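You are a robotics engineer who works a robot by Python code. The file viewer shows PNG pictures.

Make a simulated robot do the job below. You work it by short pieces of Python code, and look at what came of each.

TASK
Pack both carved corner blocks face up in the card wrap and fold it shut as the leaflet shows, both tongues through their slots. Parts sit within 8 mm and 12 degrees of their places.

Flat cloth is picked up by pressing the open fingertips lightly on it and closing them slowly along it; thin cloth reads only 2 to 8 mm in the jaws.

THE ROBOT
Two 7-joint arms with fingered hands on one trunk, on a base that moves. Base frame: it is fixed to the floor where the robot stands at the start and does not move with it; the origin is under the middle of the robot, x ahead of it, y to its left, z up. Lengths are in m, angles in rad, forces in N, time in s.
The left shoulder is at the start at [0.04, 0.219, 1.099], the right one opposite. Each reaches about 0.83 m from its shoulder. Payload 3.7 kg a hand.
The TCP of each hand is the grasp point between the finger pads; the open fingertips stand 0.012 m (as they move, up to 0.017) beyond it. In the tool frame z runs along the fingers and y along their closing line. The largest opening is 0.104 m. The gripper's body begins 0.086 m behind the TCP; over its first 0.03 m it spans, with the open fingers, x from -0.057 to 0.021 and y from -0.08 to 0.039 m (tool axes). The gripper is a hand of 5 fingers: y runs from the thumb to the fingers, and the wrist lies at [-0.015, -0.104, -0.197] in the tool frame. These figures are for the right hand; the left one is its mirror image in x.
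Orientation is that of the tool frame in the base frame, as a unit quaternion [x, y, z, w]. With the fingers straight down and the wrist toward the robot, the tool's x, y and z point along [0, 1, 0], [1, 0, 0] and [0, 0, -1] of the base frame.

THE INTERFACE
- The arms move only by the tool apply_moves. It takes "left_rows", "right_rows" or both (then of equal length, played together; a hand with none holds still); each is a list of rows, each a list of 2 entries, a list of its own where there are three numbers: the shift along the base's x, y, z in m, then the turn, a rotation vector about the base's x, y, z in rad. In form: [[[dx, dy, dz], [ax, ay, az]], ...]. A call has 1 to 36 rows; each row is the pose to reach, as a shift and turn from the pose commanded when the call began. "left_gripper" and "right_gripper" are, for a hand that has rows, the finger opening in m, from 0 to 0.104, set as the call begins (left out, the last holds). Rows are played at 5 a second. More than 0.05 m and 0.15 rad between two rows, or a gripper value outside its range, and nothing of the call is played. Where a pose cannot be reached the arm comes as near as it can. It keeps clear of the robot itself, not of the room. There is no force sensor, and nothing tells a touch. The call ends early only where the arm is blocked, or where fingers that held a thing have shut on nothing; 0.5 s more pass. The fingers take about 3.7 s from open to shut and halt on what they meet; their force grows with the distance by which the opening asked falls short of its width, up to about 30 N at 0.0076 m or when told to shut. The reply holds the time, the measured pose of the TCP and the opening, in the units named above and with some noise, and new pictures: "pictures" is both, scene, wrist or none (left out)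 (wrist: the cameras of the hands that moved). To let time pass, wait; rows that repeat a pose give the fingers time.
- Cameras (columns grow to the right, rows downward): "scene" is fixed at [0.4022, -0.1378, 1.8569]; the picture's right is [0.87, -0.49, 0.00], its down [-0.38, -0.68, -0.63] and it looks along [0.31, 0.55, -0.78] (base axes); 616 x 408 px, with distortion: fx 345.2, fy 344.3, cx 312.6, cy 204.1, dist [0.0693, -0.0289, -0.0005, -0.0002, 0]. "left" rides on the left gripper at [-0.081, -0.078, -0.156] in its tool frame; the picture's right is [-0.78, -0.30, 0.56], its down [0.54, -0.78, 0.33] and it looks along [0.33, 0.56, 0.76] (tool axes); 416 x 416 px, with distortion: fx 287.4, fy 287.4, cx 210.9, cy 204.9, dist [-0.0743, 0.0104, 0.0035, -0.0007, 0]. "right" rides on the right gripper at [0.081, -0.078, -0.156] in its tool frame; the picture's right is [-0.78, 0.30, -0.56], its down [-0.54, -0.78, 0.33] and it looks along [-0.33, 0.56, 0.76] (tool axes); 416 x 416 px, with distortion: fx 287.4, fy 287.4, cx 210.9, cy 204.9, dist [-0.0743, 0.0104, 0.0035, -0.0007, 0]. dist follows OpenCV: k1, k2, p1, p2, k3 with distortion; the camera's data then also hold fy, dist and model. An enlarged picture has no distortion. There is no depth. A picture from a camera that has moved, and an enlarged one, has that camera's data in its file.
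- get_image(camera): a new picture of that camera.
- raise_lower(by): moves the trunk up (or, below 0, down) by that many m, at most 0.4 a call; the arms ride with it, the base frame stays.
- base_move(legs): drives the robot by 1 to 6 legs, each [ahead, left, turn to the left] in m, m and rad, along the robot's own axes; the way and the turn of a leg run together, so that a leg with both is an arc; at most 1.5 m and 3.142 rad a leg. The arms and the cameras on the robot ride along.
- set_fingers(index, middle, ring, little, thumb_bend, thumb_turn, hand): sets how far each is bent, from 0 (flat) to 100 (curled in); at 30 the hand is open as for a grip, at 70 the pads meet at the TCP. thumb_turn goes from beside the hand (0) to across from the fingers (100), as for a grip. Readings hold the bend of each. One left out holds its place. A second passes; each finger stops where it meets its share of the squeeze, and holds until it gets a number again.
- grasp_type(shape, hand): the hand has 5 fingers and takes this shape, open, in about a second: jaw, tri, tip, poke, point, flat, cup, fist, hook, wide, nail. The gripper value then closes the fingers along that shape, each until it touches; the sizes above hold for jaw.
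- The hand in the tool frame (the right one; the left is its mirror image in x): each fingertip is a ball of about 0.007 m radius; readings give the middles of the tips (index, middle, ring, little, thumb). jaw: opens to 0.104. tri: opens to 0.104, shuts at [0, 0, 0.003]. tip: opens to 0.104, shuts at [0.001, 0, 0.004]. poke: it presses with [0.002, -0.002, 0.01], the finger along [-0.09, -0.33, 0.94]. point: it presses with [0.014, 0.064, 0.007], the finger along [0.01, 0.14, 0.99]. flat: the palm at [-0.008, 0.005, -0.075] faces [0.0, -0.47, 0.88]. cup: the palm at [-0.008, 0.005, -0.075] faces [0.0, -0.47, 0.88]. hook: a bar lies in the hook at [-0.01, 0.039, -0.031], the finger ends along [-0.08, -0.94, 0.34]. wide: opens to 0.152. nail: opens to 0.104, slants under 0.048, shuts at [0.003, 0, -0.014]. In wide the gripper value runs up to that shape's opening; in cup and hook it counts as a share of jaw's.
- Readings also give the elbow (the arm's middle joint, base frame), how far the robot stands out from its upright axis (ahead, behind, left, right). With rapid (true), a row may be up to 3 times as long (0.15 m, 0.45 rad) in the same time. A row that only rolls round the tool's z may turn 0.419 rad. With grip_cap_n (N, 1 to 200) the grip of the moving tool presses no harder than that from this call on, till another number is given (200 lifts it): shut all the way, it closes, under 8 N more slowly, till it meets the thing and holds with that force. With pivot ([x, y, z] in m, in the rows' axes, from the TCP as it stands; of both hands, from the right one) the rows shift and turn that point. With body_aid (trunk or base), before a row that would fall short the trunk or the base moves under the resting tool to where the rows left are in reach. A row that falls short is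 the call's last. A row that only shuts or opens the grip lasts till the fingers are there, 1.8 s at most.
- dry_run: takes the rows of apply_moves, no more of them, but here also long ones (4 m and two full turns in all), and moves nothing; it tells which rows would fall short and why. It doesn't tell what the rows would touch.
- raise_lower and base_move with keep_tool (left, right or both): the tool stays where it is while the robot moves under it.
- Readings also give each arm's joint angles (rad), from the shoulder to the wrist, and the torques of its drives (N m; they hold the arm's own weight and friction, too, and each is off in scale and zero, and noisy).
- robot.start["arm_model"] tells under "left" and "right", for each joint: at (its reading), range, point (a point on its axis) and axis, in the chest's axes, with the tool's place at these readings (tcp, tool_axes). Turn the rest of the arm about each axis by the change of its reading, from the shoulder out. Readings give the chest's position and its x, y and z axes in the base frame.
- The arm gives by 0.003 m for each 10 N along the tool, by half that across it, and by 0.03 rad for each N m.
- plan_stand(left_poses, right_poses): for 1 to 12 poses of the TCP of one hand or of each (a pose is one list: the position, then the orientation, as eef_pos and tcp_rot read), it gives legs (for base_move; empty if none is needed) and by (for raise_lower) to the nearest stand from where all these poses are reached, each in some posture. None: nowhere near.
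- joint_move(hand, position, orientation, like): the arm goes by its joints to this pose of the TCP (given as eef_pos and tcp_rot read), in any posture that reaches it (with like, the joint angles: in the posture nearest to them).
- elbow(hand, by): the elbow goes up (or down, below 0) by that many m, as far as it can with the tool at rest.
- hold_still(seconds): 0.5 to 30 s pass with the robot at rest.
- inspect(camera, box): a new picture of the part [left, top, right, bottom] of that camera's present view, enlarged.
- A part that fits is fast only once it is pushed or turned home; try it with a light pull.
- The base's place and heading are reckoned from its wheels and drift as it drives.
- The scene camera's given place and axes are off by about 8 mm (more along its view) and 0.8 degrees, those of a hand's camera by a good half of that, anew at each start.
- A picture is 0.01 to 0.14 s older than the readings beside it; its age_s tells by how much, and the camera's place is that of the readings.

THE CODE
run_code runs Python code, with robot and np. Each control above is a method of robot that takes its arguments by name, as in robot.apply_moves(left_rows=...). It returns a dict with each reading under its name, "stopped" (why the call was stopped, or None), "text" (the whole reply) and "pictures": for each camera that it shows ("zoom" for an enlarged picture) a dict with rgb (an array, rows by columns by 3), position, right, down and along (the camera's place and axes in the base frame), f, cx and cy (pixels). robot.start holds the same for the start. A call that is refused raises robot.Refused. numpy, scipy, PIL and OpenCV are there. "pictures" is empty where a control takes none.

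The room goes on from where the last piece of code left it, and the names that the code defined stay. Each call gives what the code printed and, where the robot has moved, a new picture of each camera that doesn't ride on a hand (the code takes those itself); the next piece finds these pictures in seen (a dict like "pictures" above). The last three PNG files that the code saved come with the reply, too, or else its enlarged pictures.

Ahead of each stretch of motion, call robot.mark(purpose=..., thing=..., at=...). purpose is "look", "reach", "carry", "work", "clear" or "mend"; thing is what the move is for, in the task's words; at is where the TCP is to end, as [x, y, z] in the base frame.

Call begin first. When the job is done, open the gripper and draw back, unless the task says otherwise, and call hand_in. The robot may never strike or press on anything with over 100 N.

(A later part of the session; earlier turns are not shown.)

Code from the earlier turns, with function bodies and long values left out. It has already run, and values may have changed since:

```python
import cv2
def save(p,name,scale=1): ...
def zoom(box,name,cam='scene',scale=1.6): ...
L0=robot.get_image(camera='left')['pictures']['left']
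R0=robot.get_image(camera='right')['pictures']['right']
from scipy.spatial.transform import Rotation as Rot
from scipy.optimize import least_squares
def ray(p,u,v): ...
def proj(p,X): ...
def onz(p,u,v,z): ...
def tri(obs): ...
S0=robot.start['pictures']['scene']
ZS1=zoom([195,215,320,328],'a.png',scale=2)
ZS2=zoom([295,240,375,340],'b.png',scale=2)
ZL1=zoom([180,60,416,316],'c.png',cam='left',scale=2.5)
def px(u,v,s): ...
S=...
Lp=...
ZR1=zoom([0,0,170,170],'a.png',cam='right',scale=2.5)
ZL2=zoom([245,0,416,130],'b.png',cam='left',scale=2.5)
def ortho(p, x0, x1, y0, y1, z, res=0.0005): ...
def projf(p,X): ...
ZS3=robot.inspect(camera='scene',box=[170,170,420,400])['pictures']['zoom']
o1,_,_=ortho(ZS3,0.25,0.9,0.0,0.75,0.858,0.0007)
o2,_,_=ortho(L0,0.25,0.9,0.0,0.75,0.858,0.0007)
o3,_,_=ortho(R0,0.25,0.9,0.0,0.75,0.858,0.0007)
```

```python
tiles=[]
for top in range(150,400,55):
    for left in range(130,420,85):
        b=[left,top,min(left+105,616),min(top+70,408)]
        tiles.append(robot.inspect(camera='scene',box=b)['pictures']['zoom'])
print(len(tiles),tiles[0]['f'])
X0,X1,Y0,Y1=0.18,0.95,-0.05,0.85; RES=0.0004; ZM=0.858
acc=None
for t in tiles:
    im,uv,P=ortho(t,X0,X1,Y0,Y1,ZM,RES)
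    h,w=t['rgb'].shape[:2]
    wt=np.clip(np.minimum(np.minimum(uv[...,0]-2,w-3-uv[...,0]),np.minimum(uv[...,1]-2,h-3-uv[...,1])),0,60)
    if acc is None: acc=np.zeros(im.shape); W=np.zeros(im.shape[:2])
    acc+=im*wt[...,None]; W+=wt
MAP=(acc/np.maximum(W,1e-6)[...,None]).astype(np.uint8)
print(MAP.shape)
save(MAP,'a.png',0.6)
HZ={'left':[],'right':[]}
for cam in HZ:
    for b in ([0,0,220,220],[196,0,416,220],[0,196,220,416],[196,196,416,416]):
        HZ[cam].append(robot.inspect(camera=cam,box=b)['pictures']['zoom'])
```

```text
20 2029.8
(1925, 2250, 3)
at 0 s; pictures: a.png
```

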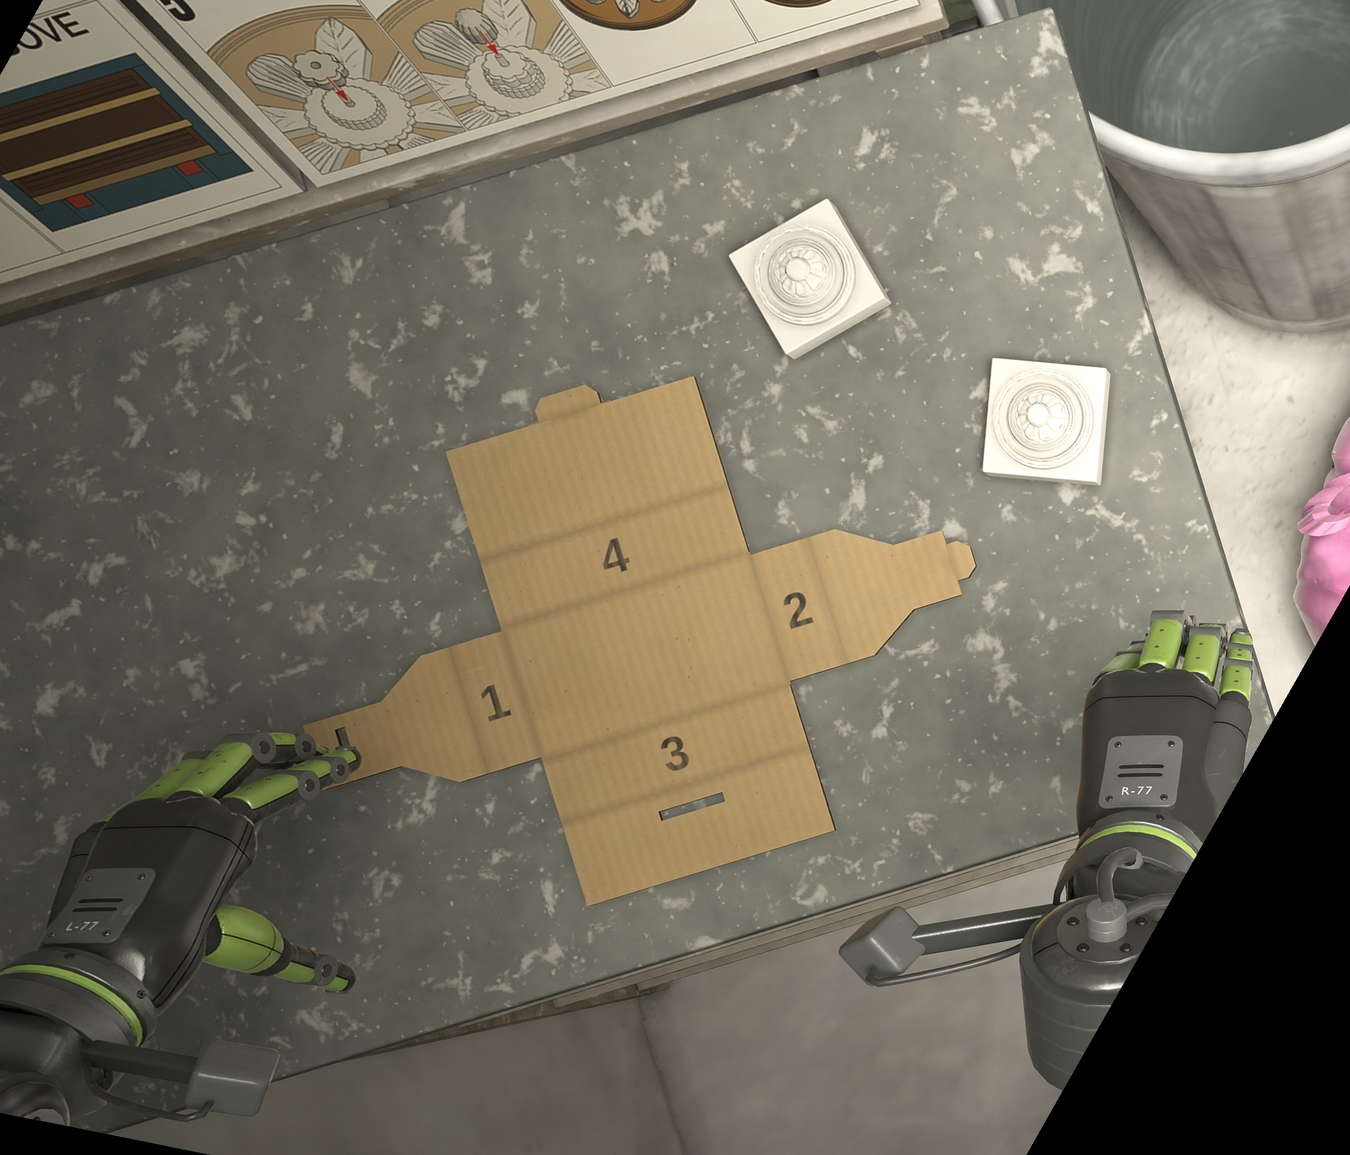

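```python
def Rof(p):
    R=np.stack([p['right'],p['down'],p['along']],1).astype(float)
    U,_,V=np.linalg.svd(R); return U@V
CAL={'scene':np.zeros(6),'left':np.zeros(6),'right':np.zeros(6)}; ZT=0.858
def cor(p,cam,cal=None):
    c=CAL[cam] if cal is None else cal
    R=Rof(p); q=dict(p); q['position']=np.array(p['position'])+R@c[:3]
    R2=R@Rot.from_rotvec(c[3:]).as_matrix()
    q['right'],q['down'],q['along']=R2[:,0],R2[:,1],R2[:,2]; return q
RS=Rof(tiles[0]); OS=np.array(tiles[0]['position'])
def hp(im):
    g=cv2.cvtColor(im,cv2.COLOR_RGB2GRAY).astype(np.float32)
    return cv2.GaussianBlur(g,(0,0),1.2)-cv2.GaussianBlur(g,(0,0),10)
def tabmask(im):
    f=cv2.GaussianBlur(im,(0,0),2).astype(np.float32); g=f.mean(2)
    m=(g>55)&(g<205)&((f[...,0]-f[...,2])/(g+1)<0.25)&((f[...,1]-f[...,2])/(g+1)<0.25)
    return m
poly=np.array([[0,335],[1045,22],[1262,770],[1080,825],[290,1065],[0,1140]])/0.6
MM=np.zeros(MAP.shape[:2],np.uint8); cv2.fillPoly(MM,[poly.astype(np.int32)],1)
for pl in ([[0,950],[70,820],[200,730],[370,720],[370,1000],[280,1155],[0,1155]],[[1070,660],[1140,600],[1270,610],[1270,900],[1070,900]]):
    cv2.fillPoly(MM,[(np.array(pl)/0.6).astype(np.int32)],0)
MM=(MM>0)&tabmask(MAP); MAPH=hp(MAP)
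xs=X1-RES*np.arange(MAP.shape[0]); ys=Y1-RES*np.arange(MAP.shape[1])
def map2dir(r,c):
    P=np.stack([X1-RES*r,Y1-RES*c,np.full(np.shape(r),ZM)],-1)
    d=(P-OS)@RS; return d/np.linalg.norm(d,axis=-1,keepdims=True)
def dir2tab(d,cs,zt):
    o=OS+RS@cs[:3]; D=d@(RS@Rot.from_rotvec(cs[3:]).as_matrix()).T
    return o+D*((zt-o[2])/D[...,2])[...,None]
def match(p,cam,search=70,step=50,hw=36,thr=0.75):
    q=cor(p,cam)
    rr,cc=np.meshgrid(np.arange(0,MAP.shape[0]+8,8),np.arange(0,MAP.shape[1]+8,8),indexing='ij')
    P=dir2tab(map2dir(rr,cc),CAL['scene'],ZT)
    uvs=projf(q,P.reshape(-1,3)).reshape(rr.shape+(2,)).astype(np.float32)
    R2,C2=np.meshgrid(np.arange(MAP.shape[0],dtype=np.float32)/8,np.arange(MAP.shape[1],dtype=np.float32)/8,indexing='ij')
    uv=cv2.remap(np.clip(uvs,-5000,5000),C2,R2,cv2.INTER_LINEAR)
    im=cv2.remap(p['rgb'],uv[...,0],uv[...,1],cv2.INTER_CUBIC,borderValue=0)
    m=tabmask(im); H=hp(im); out=[]
    for r in range(hw+search,MAP.shape[0]-hw-search,step):
        for c in range(hw+search,MAP.shape[1]-hw-search,step):
            if not m[r,c] or m[r-hw:r+hw+1,c-hw:c+hw+1].mean()<0.995: continue
            T=H[r-hw:r+hw+1,c-hw:c+hw+1]
            res=cv2.matchTemplate(MAPH[r-hw-search:r+hw+search+1,c-hw-search:c+hw+search+1],T,cv2.TM_CCOEFF_NORMED)
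            i,j=np.unravel_index(res.argmax(),res.shape)
            if res[i,j]<thr or i in(0,res.shape[0]-1) or j in (0,res.shape[1]-1): continue
            di=0.5*(res[i-1,j]-res[i+1,j])/(res[i-1,j]-2*res[i,j]+res[i+1,j]); dj=0.5*(res[i,j-1]-res[i,j+1])/(res[i,j-1]-2*res[i,j]+res[i,j+1])
            rm=r+i-search; cm=c+j-search
            if MM[rm-hw:rm+hw+1,cm-hw:cm+hw+1].mean()<0.97: continue
            o,d=ray(p,*uv[r,c].astype(float))
            out.append((map2dir(np.array(rm+di),np.array(cm+dj)),d@Rof(p)))
    return out
VIEWS=[]
def addview(pics,cam,**k):
    o=[]
    for p in pics: o+=match(p,cam,**k)
    R=Rot.from_matrix(np.stack([Rof(p) for p in pics])).mean().as_matrix()
    v=dict(cam=cam,R=R,o=np.mean([p['position'] for p in pics],0),ds=np.array([a for a,b in o]),dh=np.array([b for a,b in o]))
    print(cam,len(o),'matches')
    if len(o)>=8: VIEWS.append(v)
    return v
import time; t0=time.time()
addview(HZ['left'],'left'); addview(HZ['right'],'right'); print(time.time()-t0)
EXTRA=[]
def bundle(show=True):
    global ZT
    n=len(VIEWS)
    def res(x):
        cs,cl,cr,zt=x[:6],x[6:12],x[12:18],x[18]
        r=[cs[:3]/np.array([.005,.005,.008]),cs[3:]/0.009,cl[:3]/.003,cl[3:]/.005,cr[:3]/.003,cr[3:]/.005]
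        for i,v in enumerate(VIEWS):
            e=x[19+6*i:25+6*i]; c=(cl if v['cam']=='left' else cr)+e
            P=dir2tab(v['ds'],cs,zt); o=v['o']+v['R']@c[:3]; R=v['R']@Rot.from_rotvec(c[3:]).as_matrix()
            d=(P-o)@R; d/=np.linalg.norm(d,axis=1,keepdims=True)
            rr=(d-v['dh'])/0.001
            nr=np.linalg.norm(rr,axis=1,keepdims=True); v['err']=np.median(nr)
            rr=rr*np.sqrt(np.log1p(nr**2)/(nr**2+1e-12))
            r+= [rr.ravel(),e[:3]/0.0005,e[3:]/0.0015]
        for f in EXTRA: r.append(np.atleast_1d(f(cs,cl,cr,zt)))
        return np.concatenate(r)
    x0=np.concatenate([CAL['scene'],CAL['left'],CAL['right'],[ZT]]+[v.get('e',np.zeros(6)) for v in VIEWS])
    s=least_squares(res,x0,x_scale=0.003)
    x=s.x; CAL['scene'],CAL['left'],CAL['right'],ZT=x[:6],x[6:12],x[12:18],x[18]
    for i,v in enumerate(VIEWS): v['e']=x[19+6*i:25+6*i]
    sd=np.sqrt(np.diag(np.linalg.inv(s.jac.T@s.jac)))
    if show:
        print(CAL,ZT,'sd',sd[:19]); print([(round(v['err'],2),v['e']) for v in VIEWS[-4:]])
bundle()
```

```text
left 195 matches
right 106 matches
2.8265132904052734
{'scene': array([-0.0064,  0.001 , -0.0122, -0.0099,  0.0127,  0.0134]), 'left': array([ 0.0024, -0.0016,  0.0027, -0.0099,  0.002 , -0.0068]), 'right': array([-0.0003, -0.0021, -0.0016, -0.0047, -0.0041, -0.0001])} 0.8431593182907481 sd [0.0029 0.0025 0.0058 0.0009 0.0023 0.0026 0.0021 0.0024 0.0022 0.0023 0.0019 0.0027 0.0021 0.0021 0.0021 0.0024 0.0022 0.0028 0.0042]
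[(np.float64(0.29), array([ 0.0001, -0.    ,  0.0001, -0.0009,  0.0002, -0.0006])), (np.float64(0.25), array([-0.    , -0.0001, -0.    , -0.0004, -0.0004, -0.    ]))]
at 0 s; pictures: none, as the robot has not moved
```

```python
W3={}
for k in Lp:
    X,e=tri([(cor(ZS1,'scene'),*px(*S[k],2)),(cor(ZL1,'left',CAL['left']+VIEWS[0]['e']),*px(*Lp[k],2.5))]); print(k,X,round(X[2]-ZT,4),e); W3[k]=X
cs=lambda p:cor(p,'scene'); cl0=lambda p:cor(p,'left',CAL['left']+VIEWS[0]['e']); cr0=lambda p:cor(p,'right',CAL['right']+VIEWS[1]['e'])
BO={'A1':[(629,57),(272,4),(74,425)],'A2':[(796,139),(564,132),(196,228)],'A3':[(711,289),(554,322),(400,230)],'A4':[(538,201),(245,204),(263,445)],'Ac':[(669,150),(425,127),(215,300)],
'A3b':[(708,302),(547,352),(411,265)],'A4b':[(539,215),(245,241),(271,479)],
'B1':[(725,491),(706,565),(716,102)],'B2':[(826,681),(915,747),None],'B3':[(634,770),(773,897),None],'B4':[(539,576),(537,704),(873,244)],'Bc':[(682,611),(755,702),(950,10)],'B4b':[None,(530,727),(873,284)],
't2a':[(404,598),(350,777),(948,408)],'t2b':[(382,649),(354,852),(1008,425)],'e2f':[(406,566),(325,733),(840,441)],'e2n':[(320,653),(262,878),(1022,498)]}
BO['t2a']=[(405,624),(370,806),(948,408)]
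def blocks():
  B={}
  for k,(a,b,c) in BO.items():
    o=[]
    if a:o.append((cs(ZS2),*px(*a,2)))
    if b:o.append((cr0(ZR1),*px(*b,2.5)))
    if c:o.append((cl0(ZL2),*px(*c,2.5)))
    X,e=tri(o);B[k]=X;print(k,X,round(X[2]-ZT,4),e)
  return B
B=blocks()
for n in 'AB':
    print([np.linalg.norm(B[n+str(i+1)]-B[n+str((i+1)%4+1)]).round(4) for i in range(4)])
C0=np.mean([W3[k] for k in('b14','b42','b23','b31')],0)
d=W3['f4_far_left']-W3['f3_left']; TH=np.arctan2(d[1],d[0]); print(C0,np.degrees(TH))
d=W3['f1_sh_far']-W3['f2_sh_far']; print(np.degrees(np.arctan2(d[1],d[0]))-90)
def plane_view(pics,cam,O,ex,ey,xr,yr,res=0.0003,grid=0.01,corr=True):
    # image right = ex, image up = ey
    a=np.arange(xr[0],xr[1],res); b=np.arange(yr[1],yr[0],-res)
    P=O+a[None,:,None]*ex+b[:,None,None]*ey
    acc=np.zeros(P.shape);W=np.zeros(P.shape[:2])
    for p in pics:
        uv=projf(cor(p,cam) if corr else p,P.reshape(-1,3)).reshape(P.shape[:2]+(2,)).astype(np.float32)
        im=cv2.remap(p['rgb'],uv[...,0],uv[...,1],cv2.INTER_CUBIC); h,w=p['rgb'].shape[:2]
        wt=np.clip(np.minimum(np.minimum(uv[...,0]-1,w-2-uv[...,0]),np.minimum(uv[...,1]-1,h-2-uv[...,1])),0,60)
        acc+=im*wt[...,None];W+=wt
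    im=np.ascontiguousarray((acc/np.maximum(W,1e-6)[...,None]).astype(np.uint8))
    if grid:
        for g in np.arange(np.ceil(xr[0]/grid),xr[1]/grid):
            c=int(round((g*grid-xr[0])/res)); cv2.putText(im,str(int(round(g*grid*1000))),(c-10,10),0,0.33,(0,0,255),1)
            for h_ in np.arange(np.ceil(yr[0]/grid),yr[1]/grid):
                r=int(round((yr[1]-h_*grid)/res)); cv2.circle(im,(c,r),1,(255,0,0),-1)
        for h_ in np.arange(np.ceil(yr[0]/grid),yr[1]/grid):
            r=int(round((yr[1]-h_*grid)/res)); cv2.putText(im,str(int(round(h_*grid*1000))),(0,r+4),0,0.33,(0,0,255),1)
    return im
EU=np.array([np.cos(TH),np.sin(TH),0]);EV=np.array([-np.sin(TH),np.cos(TH),0]);EZ=np.array([0,0,1.])
save(plane_view(tiles,'scene',C0,-EV,EU,(-0.27,0.03),(-0.06,0.06),0.0002),'a.png')
save(plane_view(tiles,'scene',C0,-EV,EU,(-0.03,0.27),(-0.06,0.06),0.0002),'b.png')
save(plane_view(tiles,'scene',C0,EU,EV,(-0.22,0.2),(-0.1,0.1),0.0003),'c.png')
```

```text
f4_far_left [0.6515 0.5427 0.8466] 0.0034 [0.0003, 0.0003]
f4_far_right [0.7001 0.3767 0.8453] 0.0022 [0.0001, 0.0001]
b14 [0.5315 0.511  0.8426] -0.0005 [0.0005, 0.0005]
b42 [0.5794 0.3407 0.8448] 0.0016 [0.0004, 0.0004]
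b23 [0.4921 0.3155 0.8447] 0.0015 [0.0001, 0.0001]
b31 [0.4437 0.4852 0.8446] 0.0014 [0.0003, 0.0003]
f3_left [0.3432 0.454  0.8466] 0.0035 [0.0003, 0.0003]
f2_sh_far [0.596  0.2829 0.8426] -0.0006 [0.0007, 0.0007]
f2_nk_far [0.5834 0.2435 0.8463] 0.0032 [0.0004, 0.0004]
f2_end_far [0.5927 0.2114 0.8454] 0.0022 [0.0002, 0.0002]
f2_end_near [0.55   0.1986 0.8451] 0.002 [0.0002, 0.0002]
f2_nk_near [0.5399 0.2315 0.8448] 0.0016 [0.0002, 0.0002]
f2_sh_near [0.5099 0.258  0.8451] 0.002 [0.0002, 0.0002]
f1_sh_far [0.5154 0.5665 0.842 ] -0.0012 [0.0002, 0.0002]
f1_nk_far [0.4837 0.5895 0.8478] 0.0046 [0.0003, 0.0003]
f1_sh_near [0.4285 0.5391 0.8457] 0.0025 [0.0003, 0.0003]
f1_nk_near [0.4402 0.5789 0.8447] 0.0016 [0.0, 0.0]
A1 [0.7774 0.3457 0.8562] 0.013 [0.0003, 0.0002, 0.0005]
A2 [0.8146 0.2797 0.8565] 0.0133 [0.0002, 0.0002, 0.0002]
A3 [0.7476 0.2425 0.8561] 0.0129 [0.0004, 0.0007, 0.0003]
A4 [0.7097 0.3083 0.8572] 0.014 [0.0004, 0.0005, 0.0003]
Ac [0.7622 0.2942 0.8697] 0.0265 [0.0013, 0.0005, 0.0009]
A3b [0.7477 0.2427 0.8439] 0.0008 [0.0003, 0.0003, 0.0006]
A4b [0.7118 0.3094 0.8428] -0.0003 [0.0002, 0.0002, 0.0001]
B1 [0.7062 0.1713 0.8558] 0.0126 [0.0004, 0.0003, 0.0006]
B2 [0.6972 0.0953 0.8568] 0.0136 [0.0005, 0.0005]
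B3 [0.6219 0.1038 0.8556] 0.0125 [0.0001, 0.0001]
B4 [0.6299 0.179  0.8559] 0.0127 [0.0003, 0.0002, 0.0003]
Bc [0.6637 0.1375 0.8694] 0.0262 [0.0007, 0.0008, 0.0001]
B4b [0.6309 0.1789 0.8434] 0.0003 [0.0006, 0.0006]
t2a [0.5817 0.1925 0.8462] 0.003 [0.0008, 0.0003, 0.0005]
t2b [0.5691 0.1884 0.8453] 0.0021 [0.0004, 0.0001, 0.0004]
e2f [0.5928 0.211  0.8456] 0.0025 [0.0005, 0.0002, 0.0003]
e2n [0.5494 0.1985 0.8458] 0.0026 [0.0001, 0.0002, 0.0002]
[np.float64(0.0757), np.float64(0.0766), np.float64(0.0759), np.float64(0.0773)]
[np.float64(0.0766), np.float64(0.0759), np.float64(0.0756), np.float64(0.0767)]
[0.5117 0.4131 0.8442] 16.042638325099997
15.870970642612676
at 0 s; pictures: a.png, b.png, c.png
```

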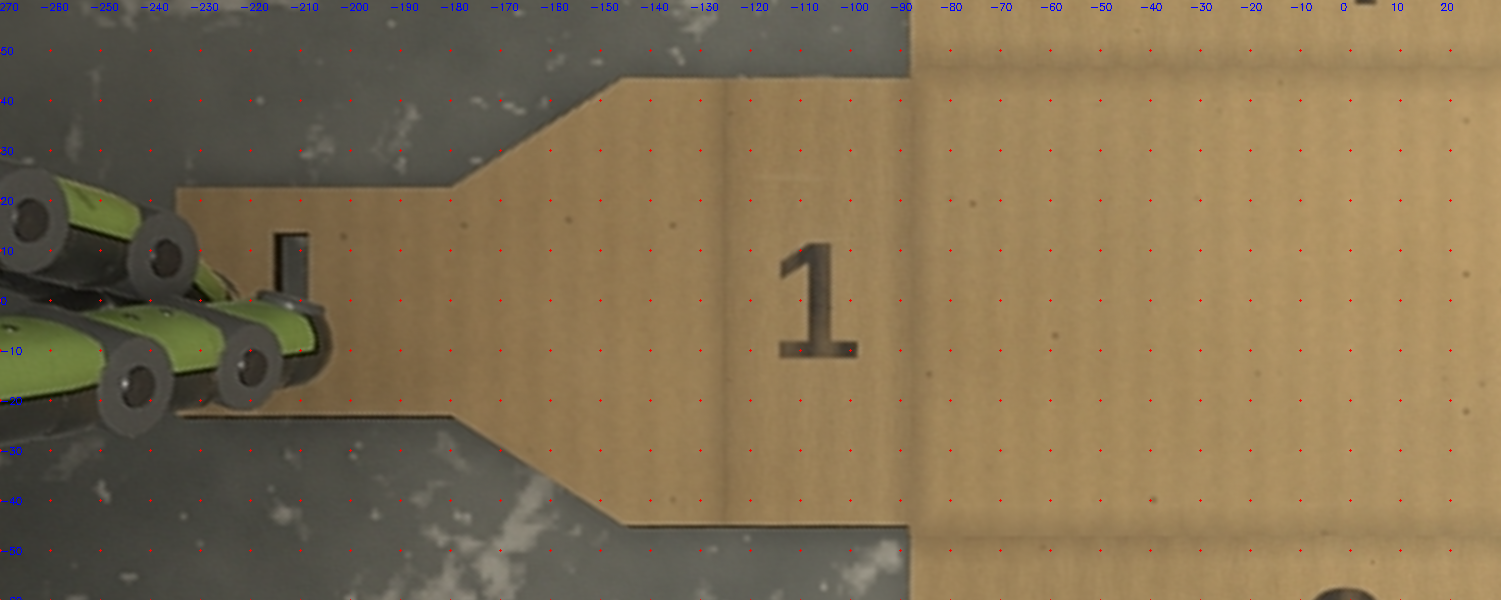

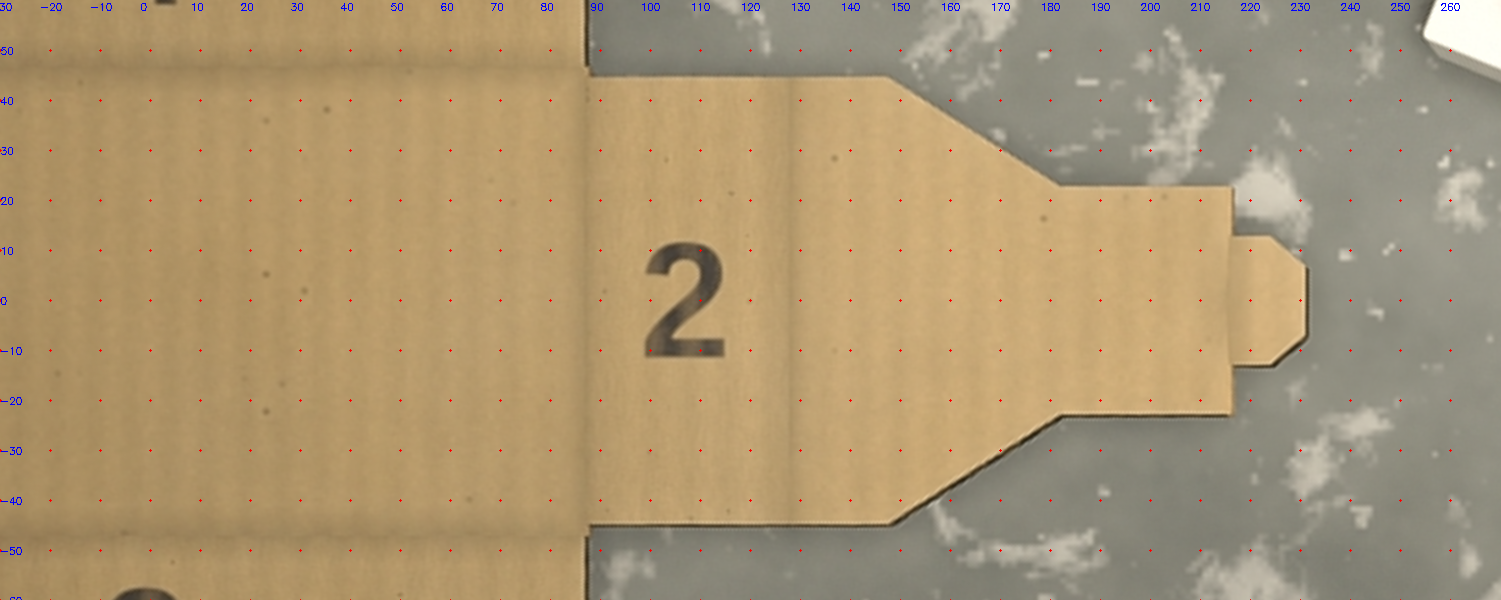

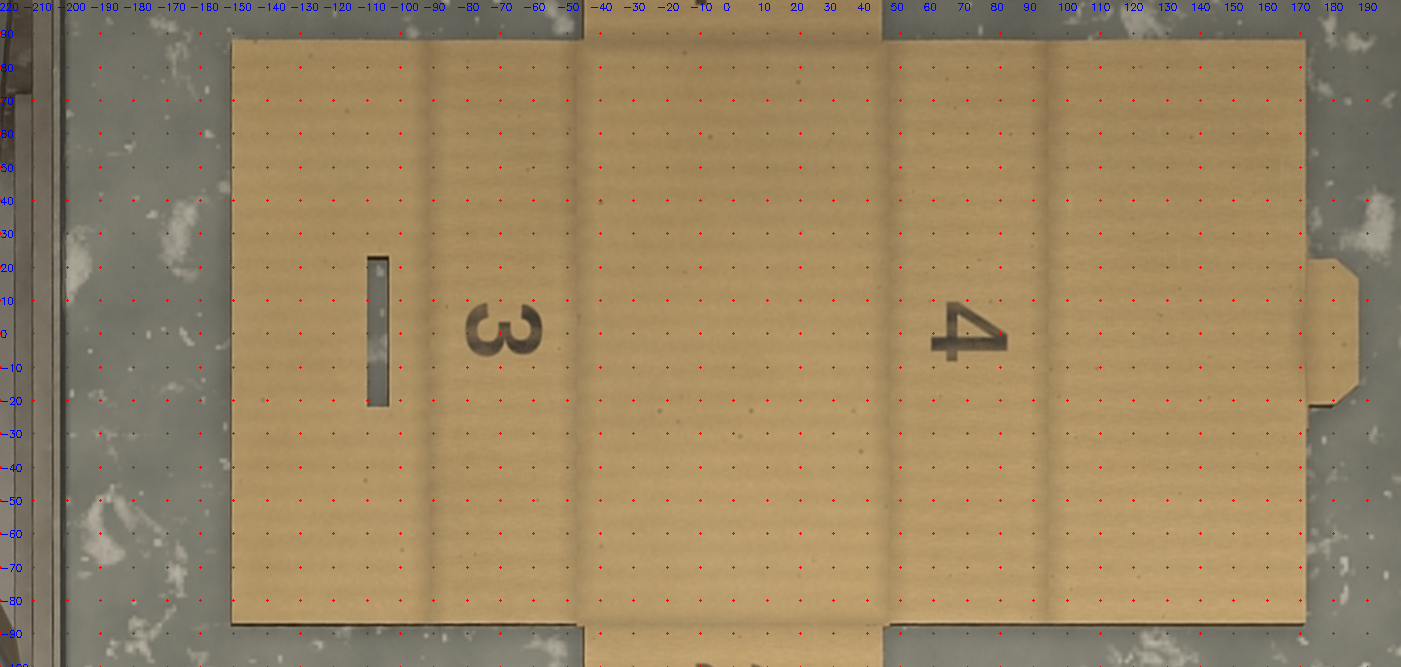

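```python
AM=robot.start['arm_model']
def fk(hand,q,full=False):
    m=AM[hand]; R=np.eye(3); t=np.zeros(3); pts=[];axs=[]
    for i in range(7):
        a=np.array(m['axis'][i]);a/=np.linalg.norm(a); p=np.array(m['point'][i])
        pts.append(R@p+t);axs.append(R@a)
        Ri=cv2.Rodrigues(a*(q[i]-m['at'][i]))[0]
        t=R@(p-Ri@p)+t; R=R@Ri
    P=R@np.array(m['tcp'])+t; Rt=R@np.array(m['tool_axes']).T
    return (P,Rt,np.array(pts),np.array(axs)) if full else (P,Rt)
def ik(hand,P,R,q0,it=100):
    q=np.array(q0,float); rg=np.array(AM[hand]['range'])
    for _ in range(it):
        p,r,pts,axs=fk(hand,q,True)
        e=np.concatenate([P-p,0.3*Rot.from_matrix(R@r.T).as_rotvec()])
        J=np.vstack([np.cross(axs,p-pts).T,0.3*axs.T])
        Jp=J.T@np.linalg.inv(J@J.T+1e-4*np.eye(6))
        s=(q-rg.mean(1))/(rg[:,1]-rg[:,0])*2
        dq=Jp@e+(np.eye(7)-Jp@J)@(-0.1*s**5)*(1 if _<it-15 else 0)
        q=np.clip(q+dq*min(1,0.3/np.abs(dq).max()),rg[:,0],rg[:,1])
    return q,np.linalg.norm(e)
print('base rim', [onz(cr0(R0),u/2,v/2,z) for z in (0.15,0.3) for u,v in ((10,718),(80,745),(135,815))])
print('table corner',onz(cr0(R0),265/2,598/2,ZT))
zoom([0,200,310,408],'a.png',scale=2)
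zoom([0,240,176,416],'b.png',cam='right',scale=2)
zoom([140,190,235,262],'c.png',scale=2)
```

```text
base rim [array([0.2614, 0.0586, 0.15  ]), array([ 0.2613, -0.0488,  0.15  ]), array([ 0.2009, -0.1718,  0.15  ]), array([0.2736, 0.0636, 0.3   ]), array([ 0.2734, -0.029 ,  0.3   ]), array([ 0.2214, -0.1349,  0.3   ])]
table corner [ 0.4302 -0.0176  0.8432]
at 0 s; pictures: a.png, b.png, c.png
```

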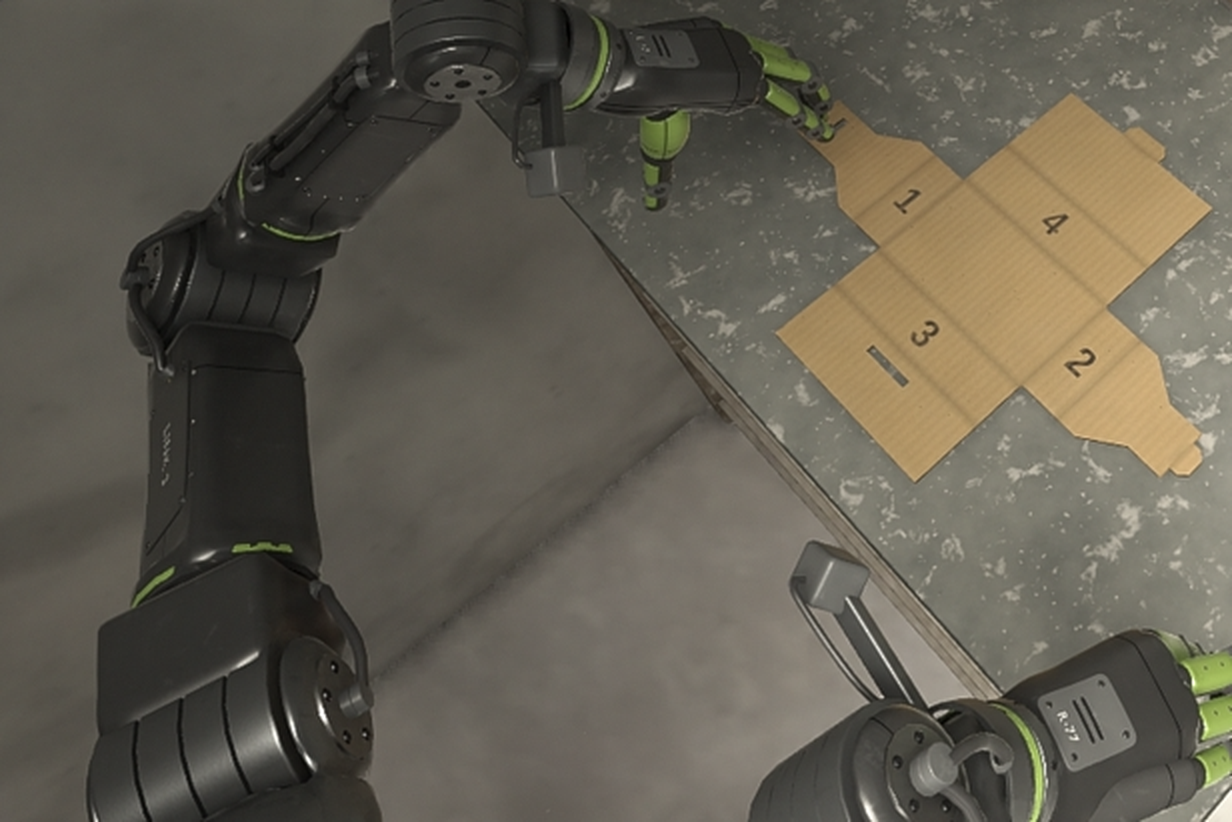

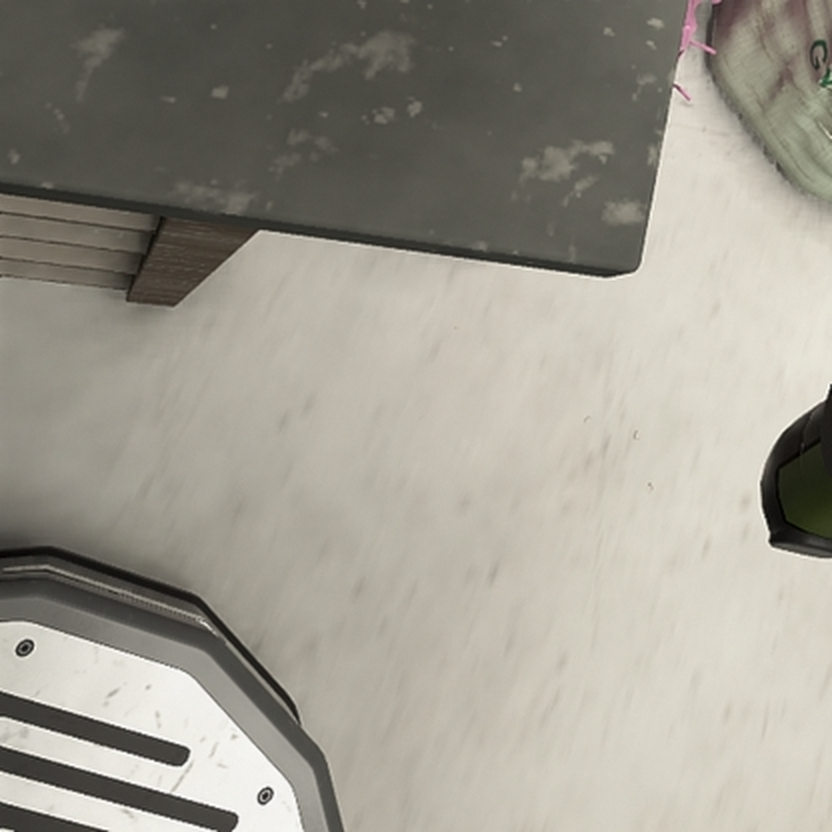

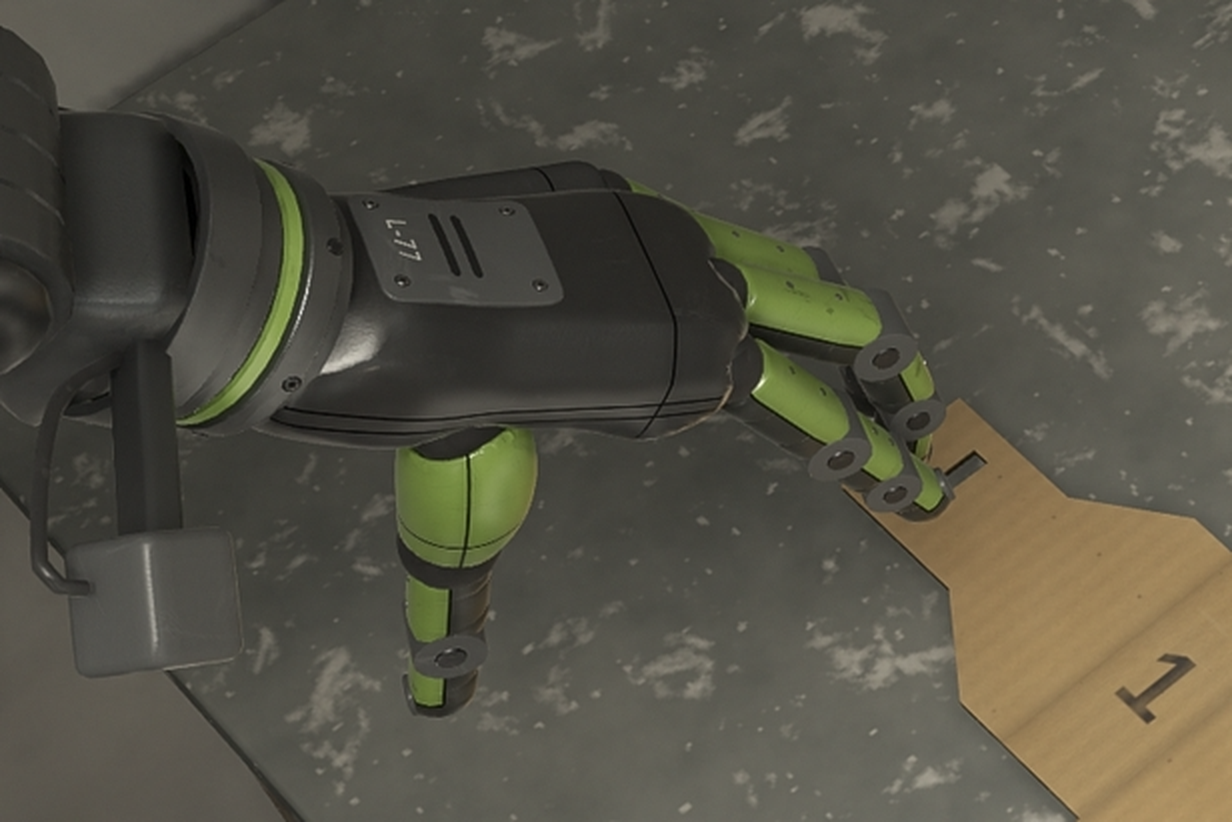

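```python
za=robot.inspect(camera='scene',box=[0,200,310,408])['pictures']['zoom']
def toW(X): 
    d=np.array(X)-C0; return np.array([d@EU,d@EV,X[2]-ZT])
for u,v in ((380,700),(550,545),(700,420),(730,420)): print('floor',toW(onz(cs(za),u/2,v/2,0)))
for u,v in ((237,143),(150,198)): print('table left edge',toW(onz(cs(S0),u,v,ZT)))
print('leg',toW(onz(cr0(R0),48/2,612/2,0)))
print('table far corner',toW(onz(cs(S0),417,276,ZT)))
print('robot',toW(np.array([0,0,0.])),'elbow',toW(np.array(robot.start['left_elbow'])))
# leaflet board corners
print(tri([(cs(S0),401,257),(cr0(R0),311/2,38/2)]))
for k in ('Ac','Bc'): print(k,toW(B[k]))
for n in 'AB':
    d=B[n+'1']-B[n+'4']+B[n+'2']-B[n+'3']; e=B[n+'1']-B[n+'2']+B[n+'4']-B[n+'3']
    print(n,np.degrees(np.arctan2(d[1],d[0])),np.degrees(np.arctan2(e[1],e[0]))-90)
zoom([100,60,450,300],'a.png',scale=2)
```

```text
floor [-0.6786  0.5221 -0.8432]
floor [-0.4366  0.5388 -0.8432]
floor [-0.2036  0.5409 -0.8432]
floor [-0.1748  0.5105 -0.8432]
table left edge [ 0.3458  0.5302 -0.    ]
table left edge [-0.0767  0.5222 -0.    ]
leg [-0.1799 -0.2817 -0.8432]
table far corner [ 0.3391 -0.3928 -0.    ]
robot [-0.6059 -0.2556 -0.8432] elbow [-0.4054  0.243   0.2233]
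(array([0.9399, 0.2026, 0.8556]), [0.0023, 0.0023])
Ac [ 0.2079 -0.1835  0.0265]
Bc [ 0.0699 -0.3069  0.0262]
A 28.996124579024688 29.646892888822705
B -6.102388397063765 -6.405356808062962
at 0 s; pictures: a.png
```

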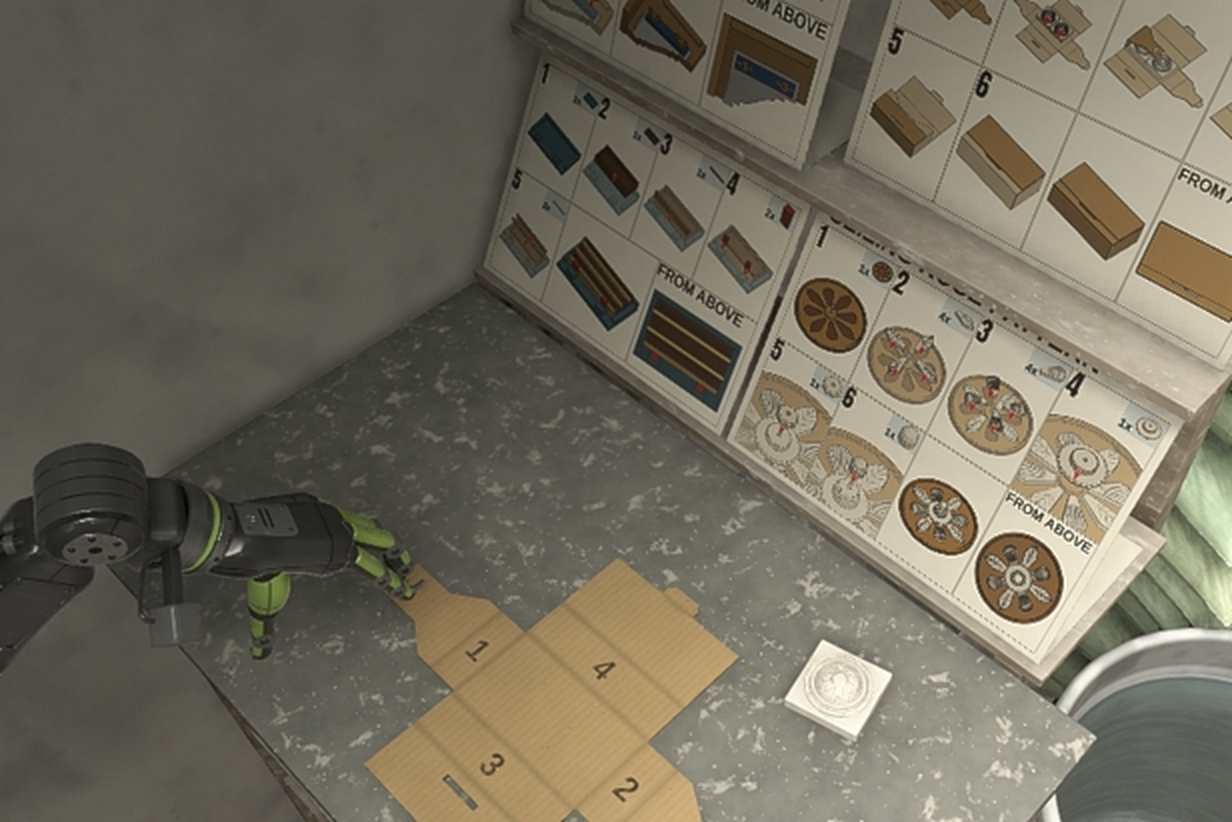

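```python
RD=np.array([[0,1,0],[1,0,0],[0,0,-1.]]).T
def Rz(a): return Rot.from_euler('z',a,degrees=True).as_matrix()
def Rx(a): return Rot.from_euler('x',a,degrees=True).as_matrix()
def Ry(a): return Rot.from_euler('y',a,degrees=True).as_matrix()
def ori(yaw=0,pitch=0,roll=0):
    # wrap frame. pitch>0: fingers point ahead (wrist lower); roll>0: hand's body leans to the right
    return Rz(yaw)@Rx(roll)@Ry(-pitch)@RD
tests=[('right',[.208,-.1835,.017],ori(13)),('right',[.208,-.1835,.08],ori(13)),('right',[.07,-.307,.017],ori(-22)),('right',[0,.041,.02],ori()),('right',[0,-.21,.01],ori()),('right',[0,-.09,.14],ori()),
('right',[0,0,.05],ori(0,0,30)),('right',[.18,0,.01],ori()),('right',[-.14,0,.01],ori()),('right',[0,0,.05],ori(60)),('right',[.13,-.08,.01],ori(90)),('right',[-.13,-.08,.01],ori(90)),
('left',[0,.22,.01],ori()),('left',[0,.09,.15],ori()),('left',[0,0,.04],ori(0,0,-30)),('left',[0,0,.04],ori(-60)),('left',[.18,0,.01],ori()),('left',[-.14,0,.01],ori()),('left',[.13,.08,.01],ori(-90)),('left',[-.13,.08,.01],ori(-90))]
seeds={'left':[np.array(AM['left']['at']),np.array([.6,.8,.6,1.5,1.,-1,.5])],'right':[np.array([.6,.8,-.6,1.5,-1.,-1,-.5]),np.array(AM['right']['at']),np.array([.6,.8,.3,1.5,1.3,-1,.5])]}
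for bu,bv,hd,tz in ((-.5,-.12,8,.06),):
    print('stand',bu,bv,hd,tz)
    for h,P,R in tests:
        Pc=Rz(-hd)@(np.array(P)-[bu,bv,1.098+tz-ZT]); out=[]
        for s in seeds[h]:
            q,e=ik(h,Pc,Rz(-hd)@R,s); rg=np.array(AM[h]['range'])
            out.append((round(e,3),-min((q-rg[:,0]).min(),(rg[:,1]-q).min()),q))
        e,m,q=min(out,key=lambda a:a[:2]); print(h,P,e,round(-m,2),q.round(2),(Rz(hd)@fk(h,q,True)[2][3]+[bu,bv,1.098+tz-ZT]).round(2))
```

```text
stand -0.5 -0.12 8 0.06
right [0.208, -0.1835, 0.017] 0.0 0.77 [ 1.24  0.37 -1.23  0.95  0.88 -0.99  0.54] [-0.13 -0.39  0.22]
right [0.208, -0.1835, 0.08] 0.0 0.8 [ 1.35  0.39 -1.23  1.01  0.94 -1.1   0.54] [-0.12 -0.4   0.25]
right [0.07, -0.307, 0.017] 0.0 0.56 [ 1.2   0.85 -1.4   1.79  0.66 -1.45  1.51] [-0.19 -0.53  0.24]
right [0, 0.041, 0.02] 0.0 0.38 [ 1.33 -0.02 -1.6   1.38  0.69 -1.51  1.59] [-0.13 -0.27  0.24]
right [0, -0.21, 0.01] 0.0 0.5 [ 1.15  0.77 -1.44  2.01  0.59 -1.43  1.42] [-0.18 -0.51  0.22]
right [0, -0.09, 0.14] 0.0 0.5 [ 1.72  0.4  -1.68  1.85  1.05 -1.51  1.62] [-0.12 -0.4   0.36]
right [0, 0, 0.05] 0.0 0.7 [ 1.    0.37 -1.23  1.81  0.47 -1.25  1.65] [-0.16 -0.39  0.16]
right [0.18, 0, 0.01] 0.0 0.14 [ 1.33 -0.26 -1.33  0.34  0.71 -1.    0.9 ] [-0.15 -0.19  0.25]
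right [-0.14, 0, 0.01] 0.0 0.3 [ 1.44  0.01 -1.83  1.91  0.8  -1.7   2.1 ] [-0.12 -0.27  0.27]
right [0, 0, 0.05] 0.0 0.73 [ 1.24  0.33 -1.34  1.56  1.07 -1.07  0.31] [-0.13 -0.38  0.22]
right [0.13, -0.08, 0.01] 0.0 0.4 [ 1.28  0.06 -1.02  0.43  1.58 -1.27 -1.24] [-0.13 -0.29  0.23]
right [-0.13, -0.08, 0.01] 0.0 0.52 [ 0.72  0.5  -0.92  1.99  1.12 -1.34 -0.3 ] [-0.22 -0.44  0.11]
left [0, 0.22, 0.01] 0.0 0.73 [ 0.61  0.75 -0.54  1.74  0.71 -1.27  0.39] [-0.37  0.33  0.13]
left [0, 0.09, 0.15] 0.0 0.54 [ 1.36  0.73 -1.19  1.9   0.96 -1.46  0.94] [-0.28  0.33  0.27]
left [0, 0, 0.04] 0.0 0.68 [ 0.61  0.47 -0.63  1.83  0.76 -1.21  0.8 ] [-0.33  0.26  0.09]
left [0, 0, 0.04] 0.0 0.76 [ 0.97  0.48 -0.93  1.57  1.25 -1.25 -0.35] [-0.27  0.27  0.16]
left [0.18, 0, 0.01] 0.0 0.4 [ 1.16 -0.   -0.93  0.73  0.54 -1.06  0.5 ] [-0.2   0.12  0.2 ]
left [-0.14, 0, 0.01] 0.0 0.2 [ 0.52  0.47 -0.93  2.31  0.22 -1.78  0.95] [-0.36  0.25  0.07]
left [0.13, 0.08, 0.01] 0.039 0.3 [ 1.27  0.09 -0.64  0.33  1.25 -1.55 -1.62] [-0.19  0.16  0.24]
left [-0.13, 0.08, 0.01] 0.0 0.67 [ 0.83  0.86 -0.95  1.84  1.64 -1.31 -0.94] [-0.35  0.35  0.18]
at 0 s; pictures: none, as the robot has not moved
```

```python
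tg=C0-0.505*EU-0.12*EV; th=np.radians(22)
V=np.array([[np.sin(th),-(1-np.cos(th))],[1-np.cos(th),np.sin(th)]])/th
al=np.linalg.solve(V,tg[:2]-np.array([0.002,0.002])); print(tg,al)
robot.mark(purpose='reach',thing='first carved corner block',at=[0.664,0.137,0.86])
r=robot.base_move(legs=[[float(al[0]),float(al[1]),float(th)]]); print(r['stopped'])
r=robot.raise_lower(by=0.06); print(r['text'])
ST=r
```

```text
[0.0595 0.1582 0.8442] [0.0868 0.1432]
None
t: 3.3
left_eef_pos: [0.2388, 0.725, 1.1203]
left_tcp_rot: [0.567, 0.824, -0.001, 0.0]
left_width: 0.1033
left_shape: jaw
left_bend: [30.0, 30.0, 30.0, 30.0, 30.0, 97.0]
left_fingertips: [[-0.0058, 0.0581, 0.0026], [0.0105, 0.0589, 0.0048], [0.0283, 0.0598, -0.0002], [0.0423, 0.0574, -0.019], [-0.0003, -0.0587, 0.0012]]
left_joint angles: [0.012, 1.426, 0.702, 1.927, 1.484, -1.67, 0.262]
left_joint torques: [4.69, 13.79, 6.52, -0.26, -0.16, 0.86, 0.1]
left_elbow: [-0.0802, 0.677, 1.1248]
right_eef_pos: [0.4521, 0.3196, 1.136]
right_tcp_rot: [0.566, 0.824, 0.0, 0.001]
right_width: 0.1036
right_shape: jaw
right_bend: [30.0, 30.0, 30.0, 30.0, 30.0, 97.0]
right_fingertips: [[0.0067, 0.0585, 0.0028], [-0.011, 0.0579, 0.0041], [-0.028, 0.0593, 0.0003], [-0.0431, 0.0566, -0.0188], [-0.0001, -0.059, 0.0018]]
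right_joint angles: [1.707, 0.215, -1.105, 1.873, 1.154, -2.012, 1.445]
right_joint torques: [14.23, -1.0, 6.58, -1.76, -0.69, -0.07, 0.01]
right_elbow: [0.4796, 0.0284, 1.2122]
trunk travel left (down, up): [-0.396, 0.075]
robot x, y, heading: [0.06, 0.1536, 0.365]
stands out: [0.502, 0.347, 0.599, 0.331]
chest position: [0.0582, 0.1601, 1.1579]
chest axes: [[0.9337, 0.3582, -0.0014], [-0.3582, 0.9337, -0.0023], [0.0005, 0.0026, 1.0]]
at 3 s; pictures: scene
```

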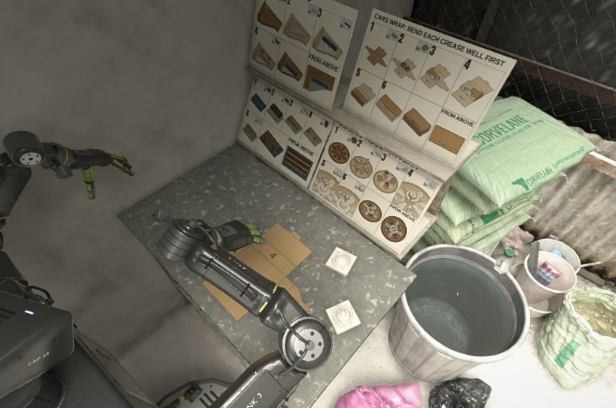

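```python
for v in VIEWS: v['old']=True
ODO=np.zeros(3)
def bundle(show=True):
    global ZT,ODO
    def res(x):
        cs,cl,cr,zt,od=x[:6],x[6:12],x[12:18],x[18],x[19:22]
        r=[cs[:3]/np.array([.006,.006,.008]),cs[3:]/0.01,cl[:3]/.003,cl[3:]/.005,cr[:3]/.003,cr[3:]/.005,od/np.array([.004,.004,.008])]
        for i,v in enumerate(VIEWS):
            e=x[22+6*i:28+6*i]; c=(cl if v['cam']=='left' else cr)+e
            P=dir2tab(v['ds'],cs,zt); o=v['o']+v['R']@c[:3]; R=v['R']@cv2.Rodrigues(c[3:])[0]
            if v.get('old'):
                Q=cv2.Rodrigues(np.array([0,0,od[2]]))[0]; o=Q@o+[od[0],od[1],0]; R=Q@R
            d=(P-o)@R; d/=np.linalg.norm(d,axis=1,keepdims=True)
            rr=(d-v['dh'])/0.001
            nr=np.linalg.norm(rr,axis=1,keepdims=True); v['err']=nr
            rr=rr*np.sqrt(np.log1p(nr**2)/(nr**2+1e-12))
            r+= [rr.ravel(),e[:3]/0.0006,e[3:]/0.0015]
        for f in EXTRA: r.append(np.atleast_1d(f(cs,cl,cr,zt)))
        return np.concatenate(r)
    x0=np.concatenate([CAL['scene'],CAL['left'],CAL['right'],[ZT],ODO]+[v.get('e',np.zeros(6)) for v in VIEWS])
    s=least_squares(res,x0,x_scale=0.003)
    x=s.x; CAL['scene'],CAL['left'],CAL['right'],ZT,ODO=x[:6],x[6:12],x[12:18],x[18],x[19:22]
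    for i,v in enumerate(VIEWS): v['e']=x[22+6*i:28+6*i]
    sd=np.sqrt(np.diag(np.linalg.inv(s.jac.T@s.jac)))
    if show:
        print(CAL,'ZT',round(ZT,4),'+-',round(sd[18],4),'odo',ODO)
        for v in VIEWS[-5:]: print(v['cam'],round(float(np.median(v['err'])),2),v['e'])
QUAD=([0,0,220,220],[196,0,416,220],[0,196,220,416],[196,196,416,416])
def quads(cam): return [robot.inspect(camera=cam,box=b)['pictures']['zoom'] for b in QUAD]
ql=quads('left');qr=quads('right')
print([p['position'] for p in qr],[p['along'] for p in qr])
addview(ql,'left');addview(qr,'right');bundle()
def frame0():
    global C0,TH,EU,EV
    P={k:onz(cs(ZS1),*px(*S[k],2),ZT+0.002) for k in S}
    C0=np.mean([P[k] for k in('b14','b42','b23','b31')],0); C0[2]=ZT
    d=P['f4_far_left']-P['f3_left']+P['f4_far_right']-P['f3_right']; e=P['f1_nk_far']-P['f2_end_far']+P['f1_nk_near']-P['f2_end_near']
    TH=(np.arctan2(d[1],d[0])+np.arctan2(e[1],e[0])-np.pi/2)/2
    EU=np.array([np.cos(TH),np.sin(TH),0]);EV=np.array([-np.sin(TH),np.cos(TH),0])
    out={}
    for n in 'AB':
        Q=[onz(cs(ZS2),*px(*BO[n+str(i)][0],2),ZT+0.013) for i in (1,2,3,4)]
        d=Q[0]-Q[3]+Q[1]-Q[2]; e=Q[0]-Q[1]+Q[3]-Q[2]
        out[n]=(toW(np.mean(Q,0)),np.degrees((np.arctan2(d[1],d[0])+np.arctan2(e[1],e[0])-np.pi/2)/2-TH))
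    print(C0,np.degrees(TH),out); return out
BL=frame0()
save(robot.get_image(camera='left')['pictures']['left'],'a.png',2)
save(robot.get_image(camera='right')['pictures']['right'],'b.png',2)
```

```text
[array([0.3498, 0.3682, 1.2918]), array([0.3498, 0.3682, 1.2918]), array([0.3498, 0.3682, 1.2918]), array([0.3498, 0.3682, 1.2918])] [array([ 0.6374, -0.113 , -0.7621]), array([ 0.6374, -0.113 , -0.7621]), array([ 0.6374, -0.113 , -0.7621]), array([ 0.6374, -0.113 , -0.7621])]
left 185 matches
right 280 matches
{'scene': array([-0.0069,  0.0012, -0.0193, -0.0088,  0.0145,  0.0149]), 'left': array([ 0.0019, -0.0007,  0.0031, -0.0107,  0.0013, -0.0083]), 'right': array([ 0.0006, -0.0011, -0.0008, -0.0031, -0.0038,  0.0008])} ZT 0.8401 +- 0.0034 odo [-0.002   0.0012 -0.0026]
left 0.29 [-0.0002 -0.0001 -0.0004 -0.0003  0.0001  0.0007]
right 0.26 [ 0.0001 -0.0001 -0.0002 -0.0007 -0.0008 -0.0004]
left 0.09 [ 0.0003  0.0001  0.0005 -0.0007 -0.     -0.0015]
right 0.08 [-0.0001  0.0001  0.0002  0.0005  0.0005  0.0004]
[0.5123 0.4142 0.8401] 15.909210597026902 {'A': (array([ 0.2104, -0.1848,  0.013 ]), np.float64(13.145791866738994)), 'B': (array([ 0.0708, -0.3093,  0.013 ]), np.float64(-22.34696938934529))}
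at 3 s; pictures: a.png, b.png
```

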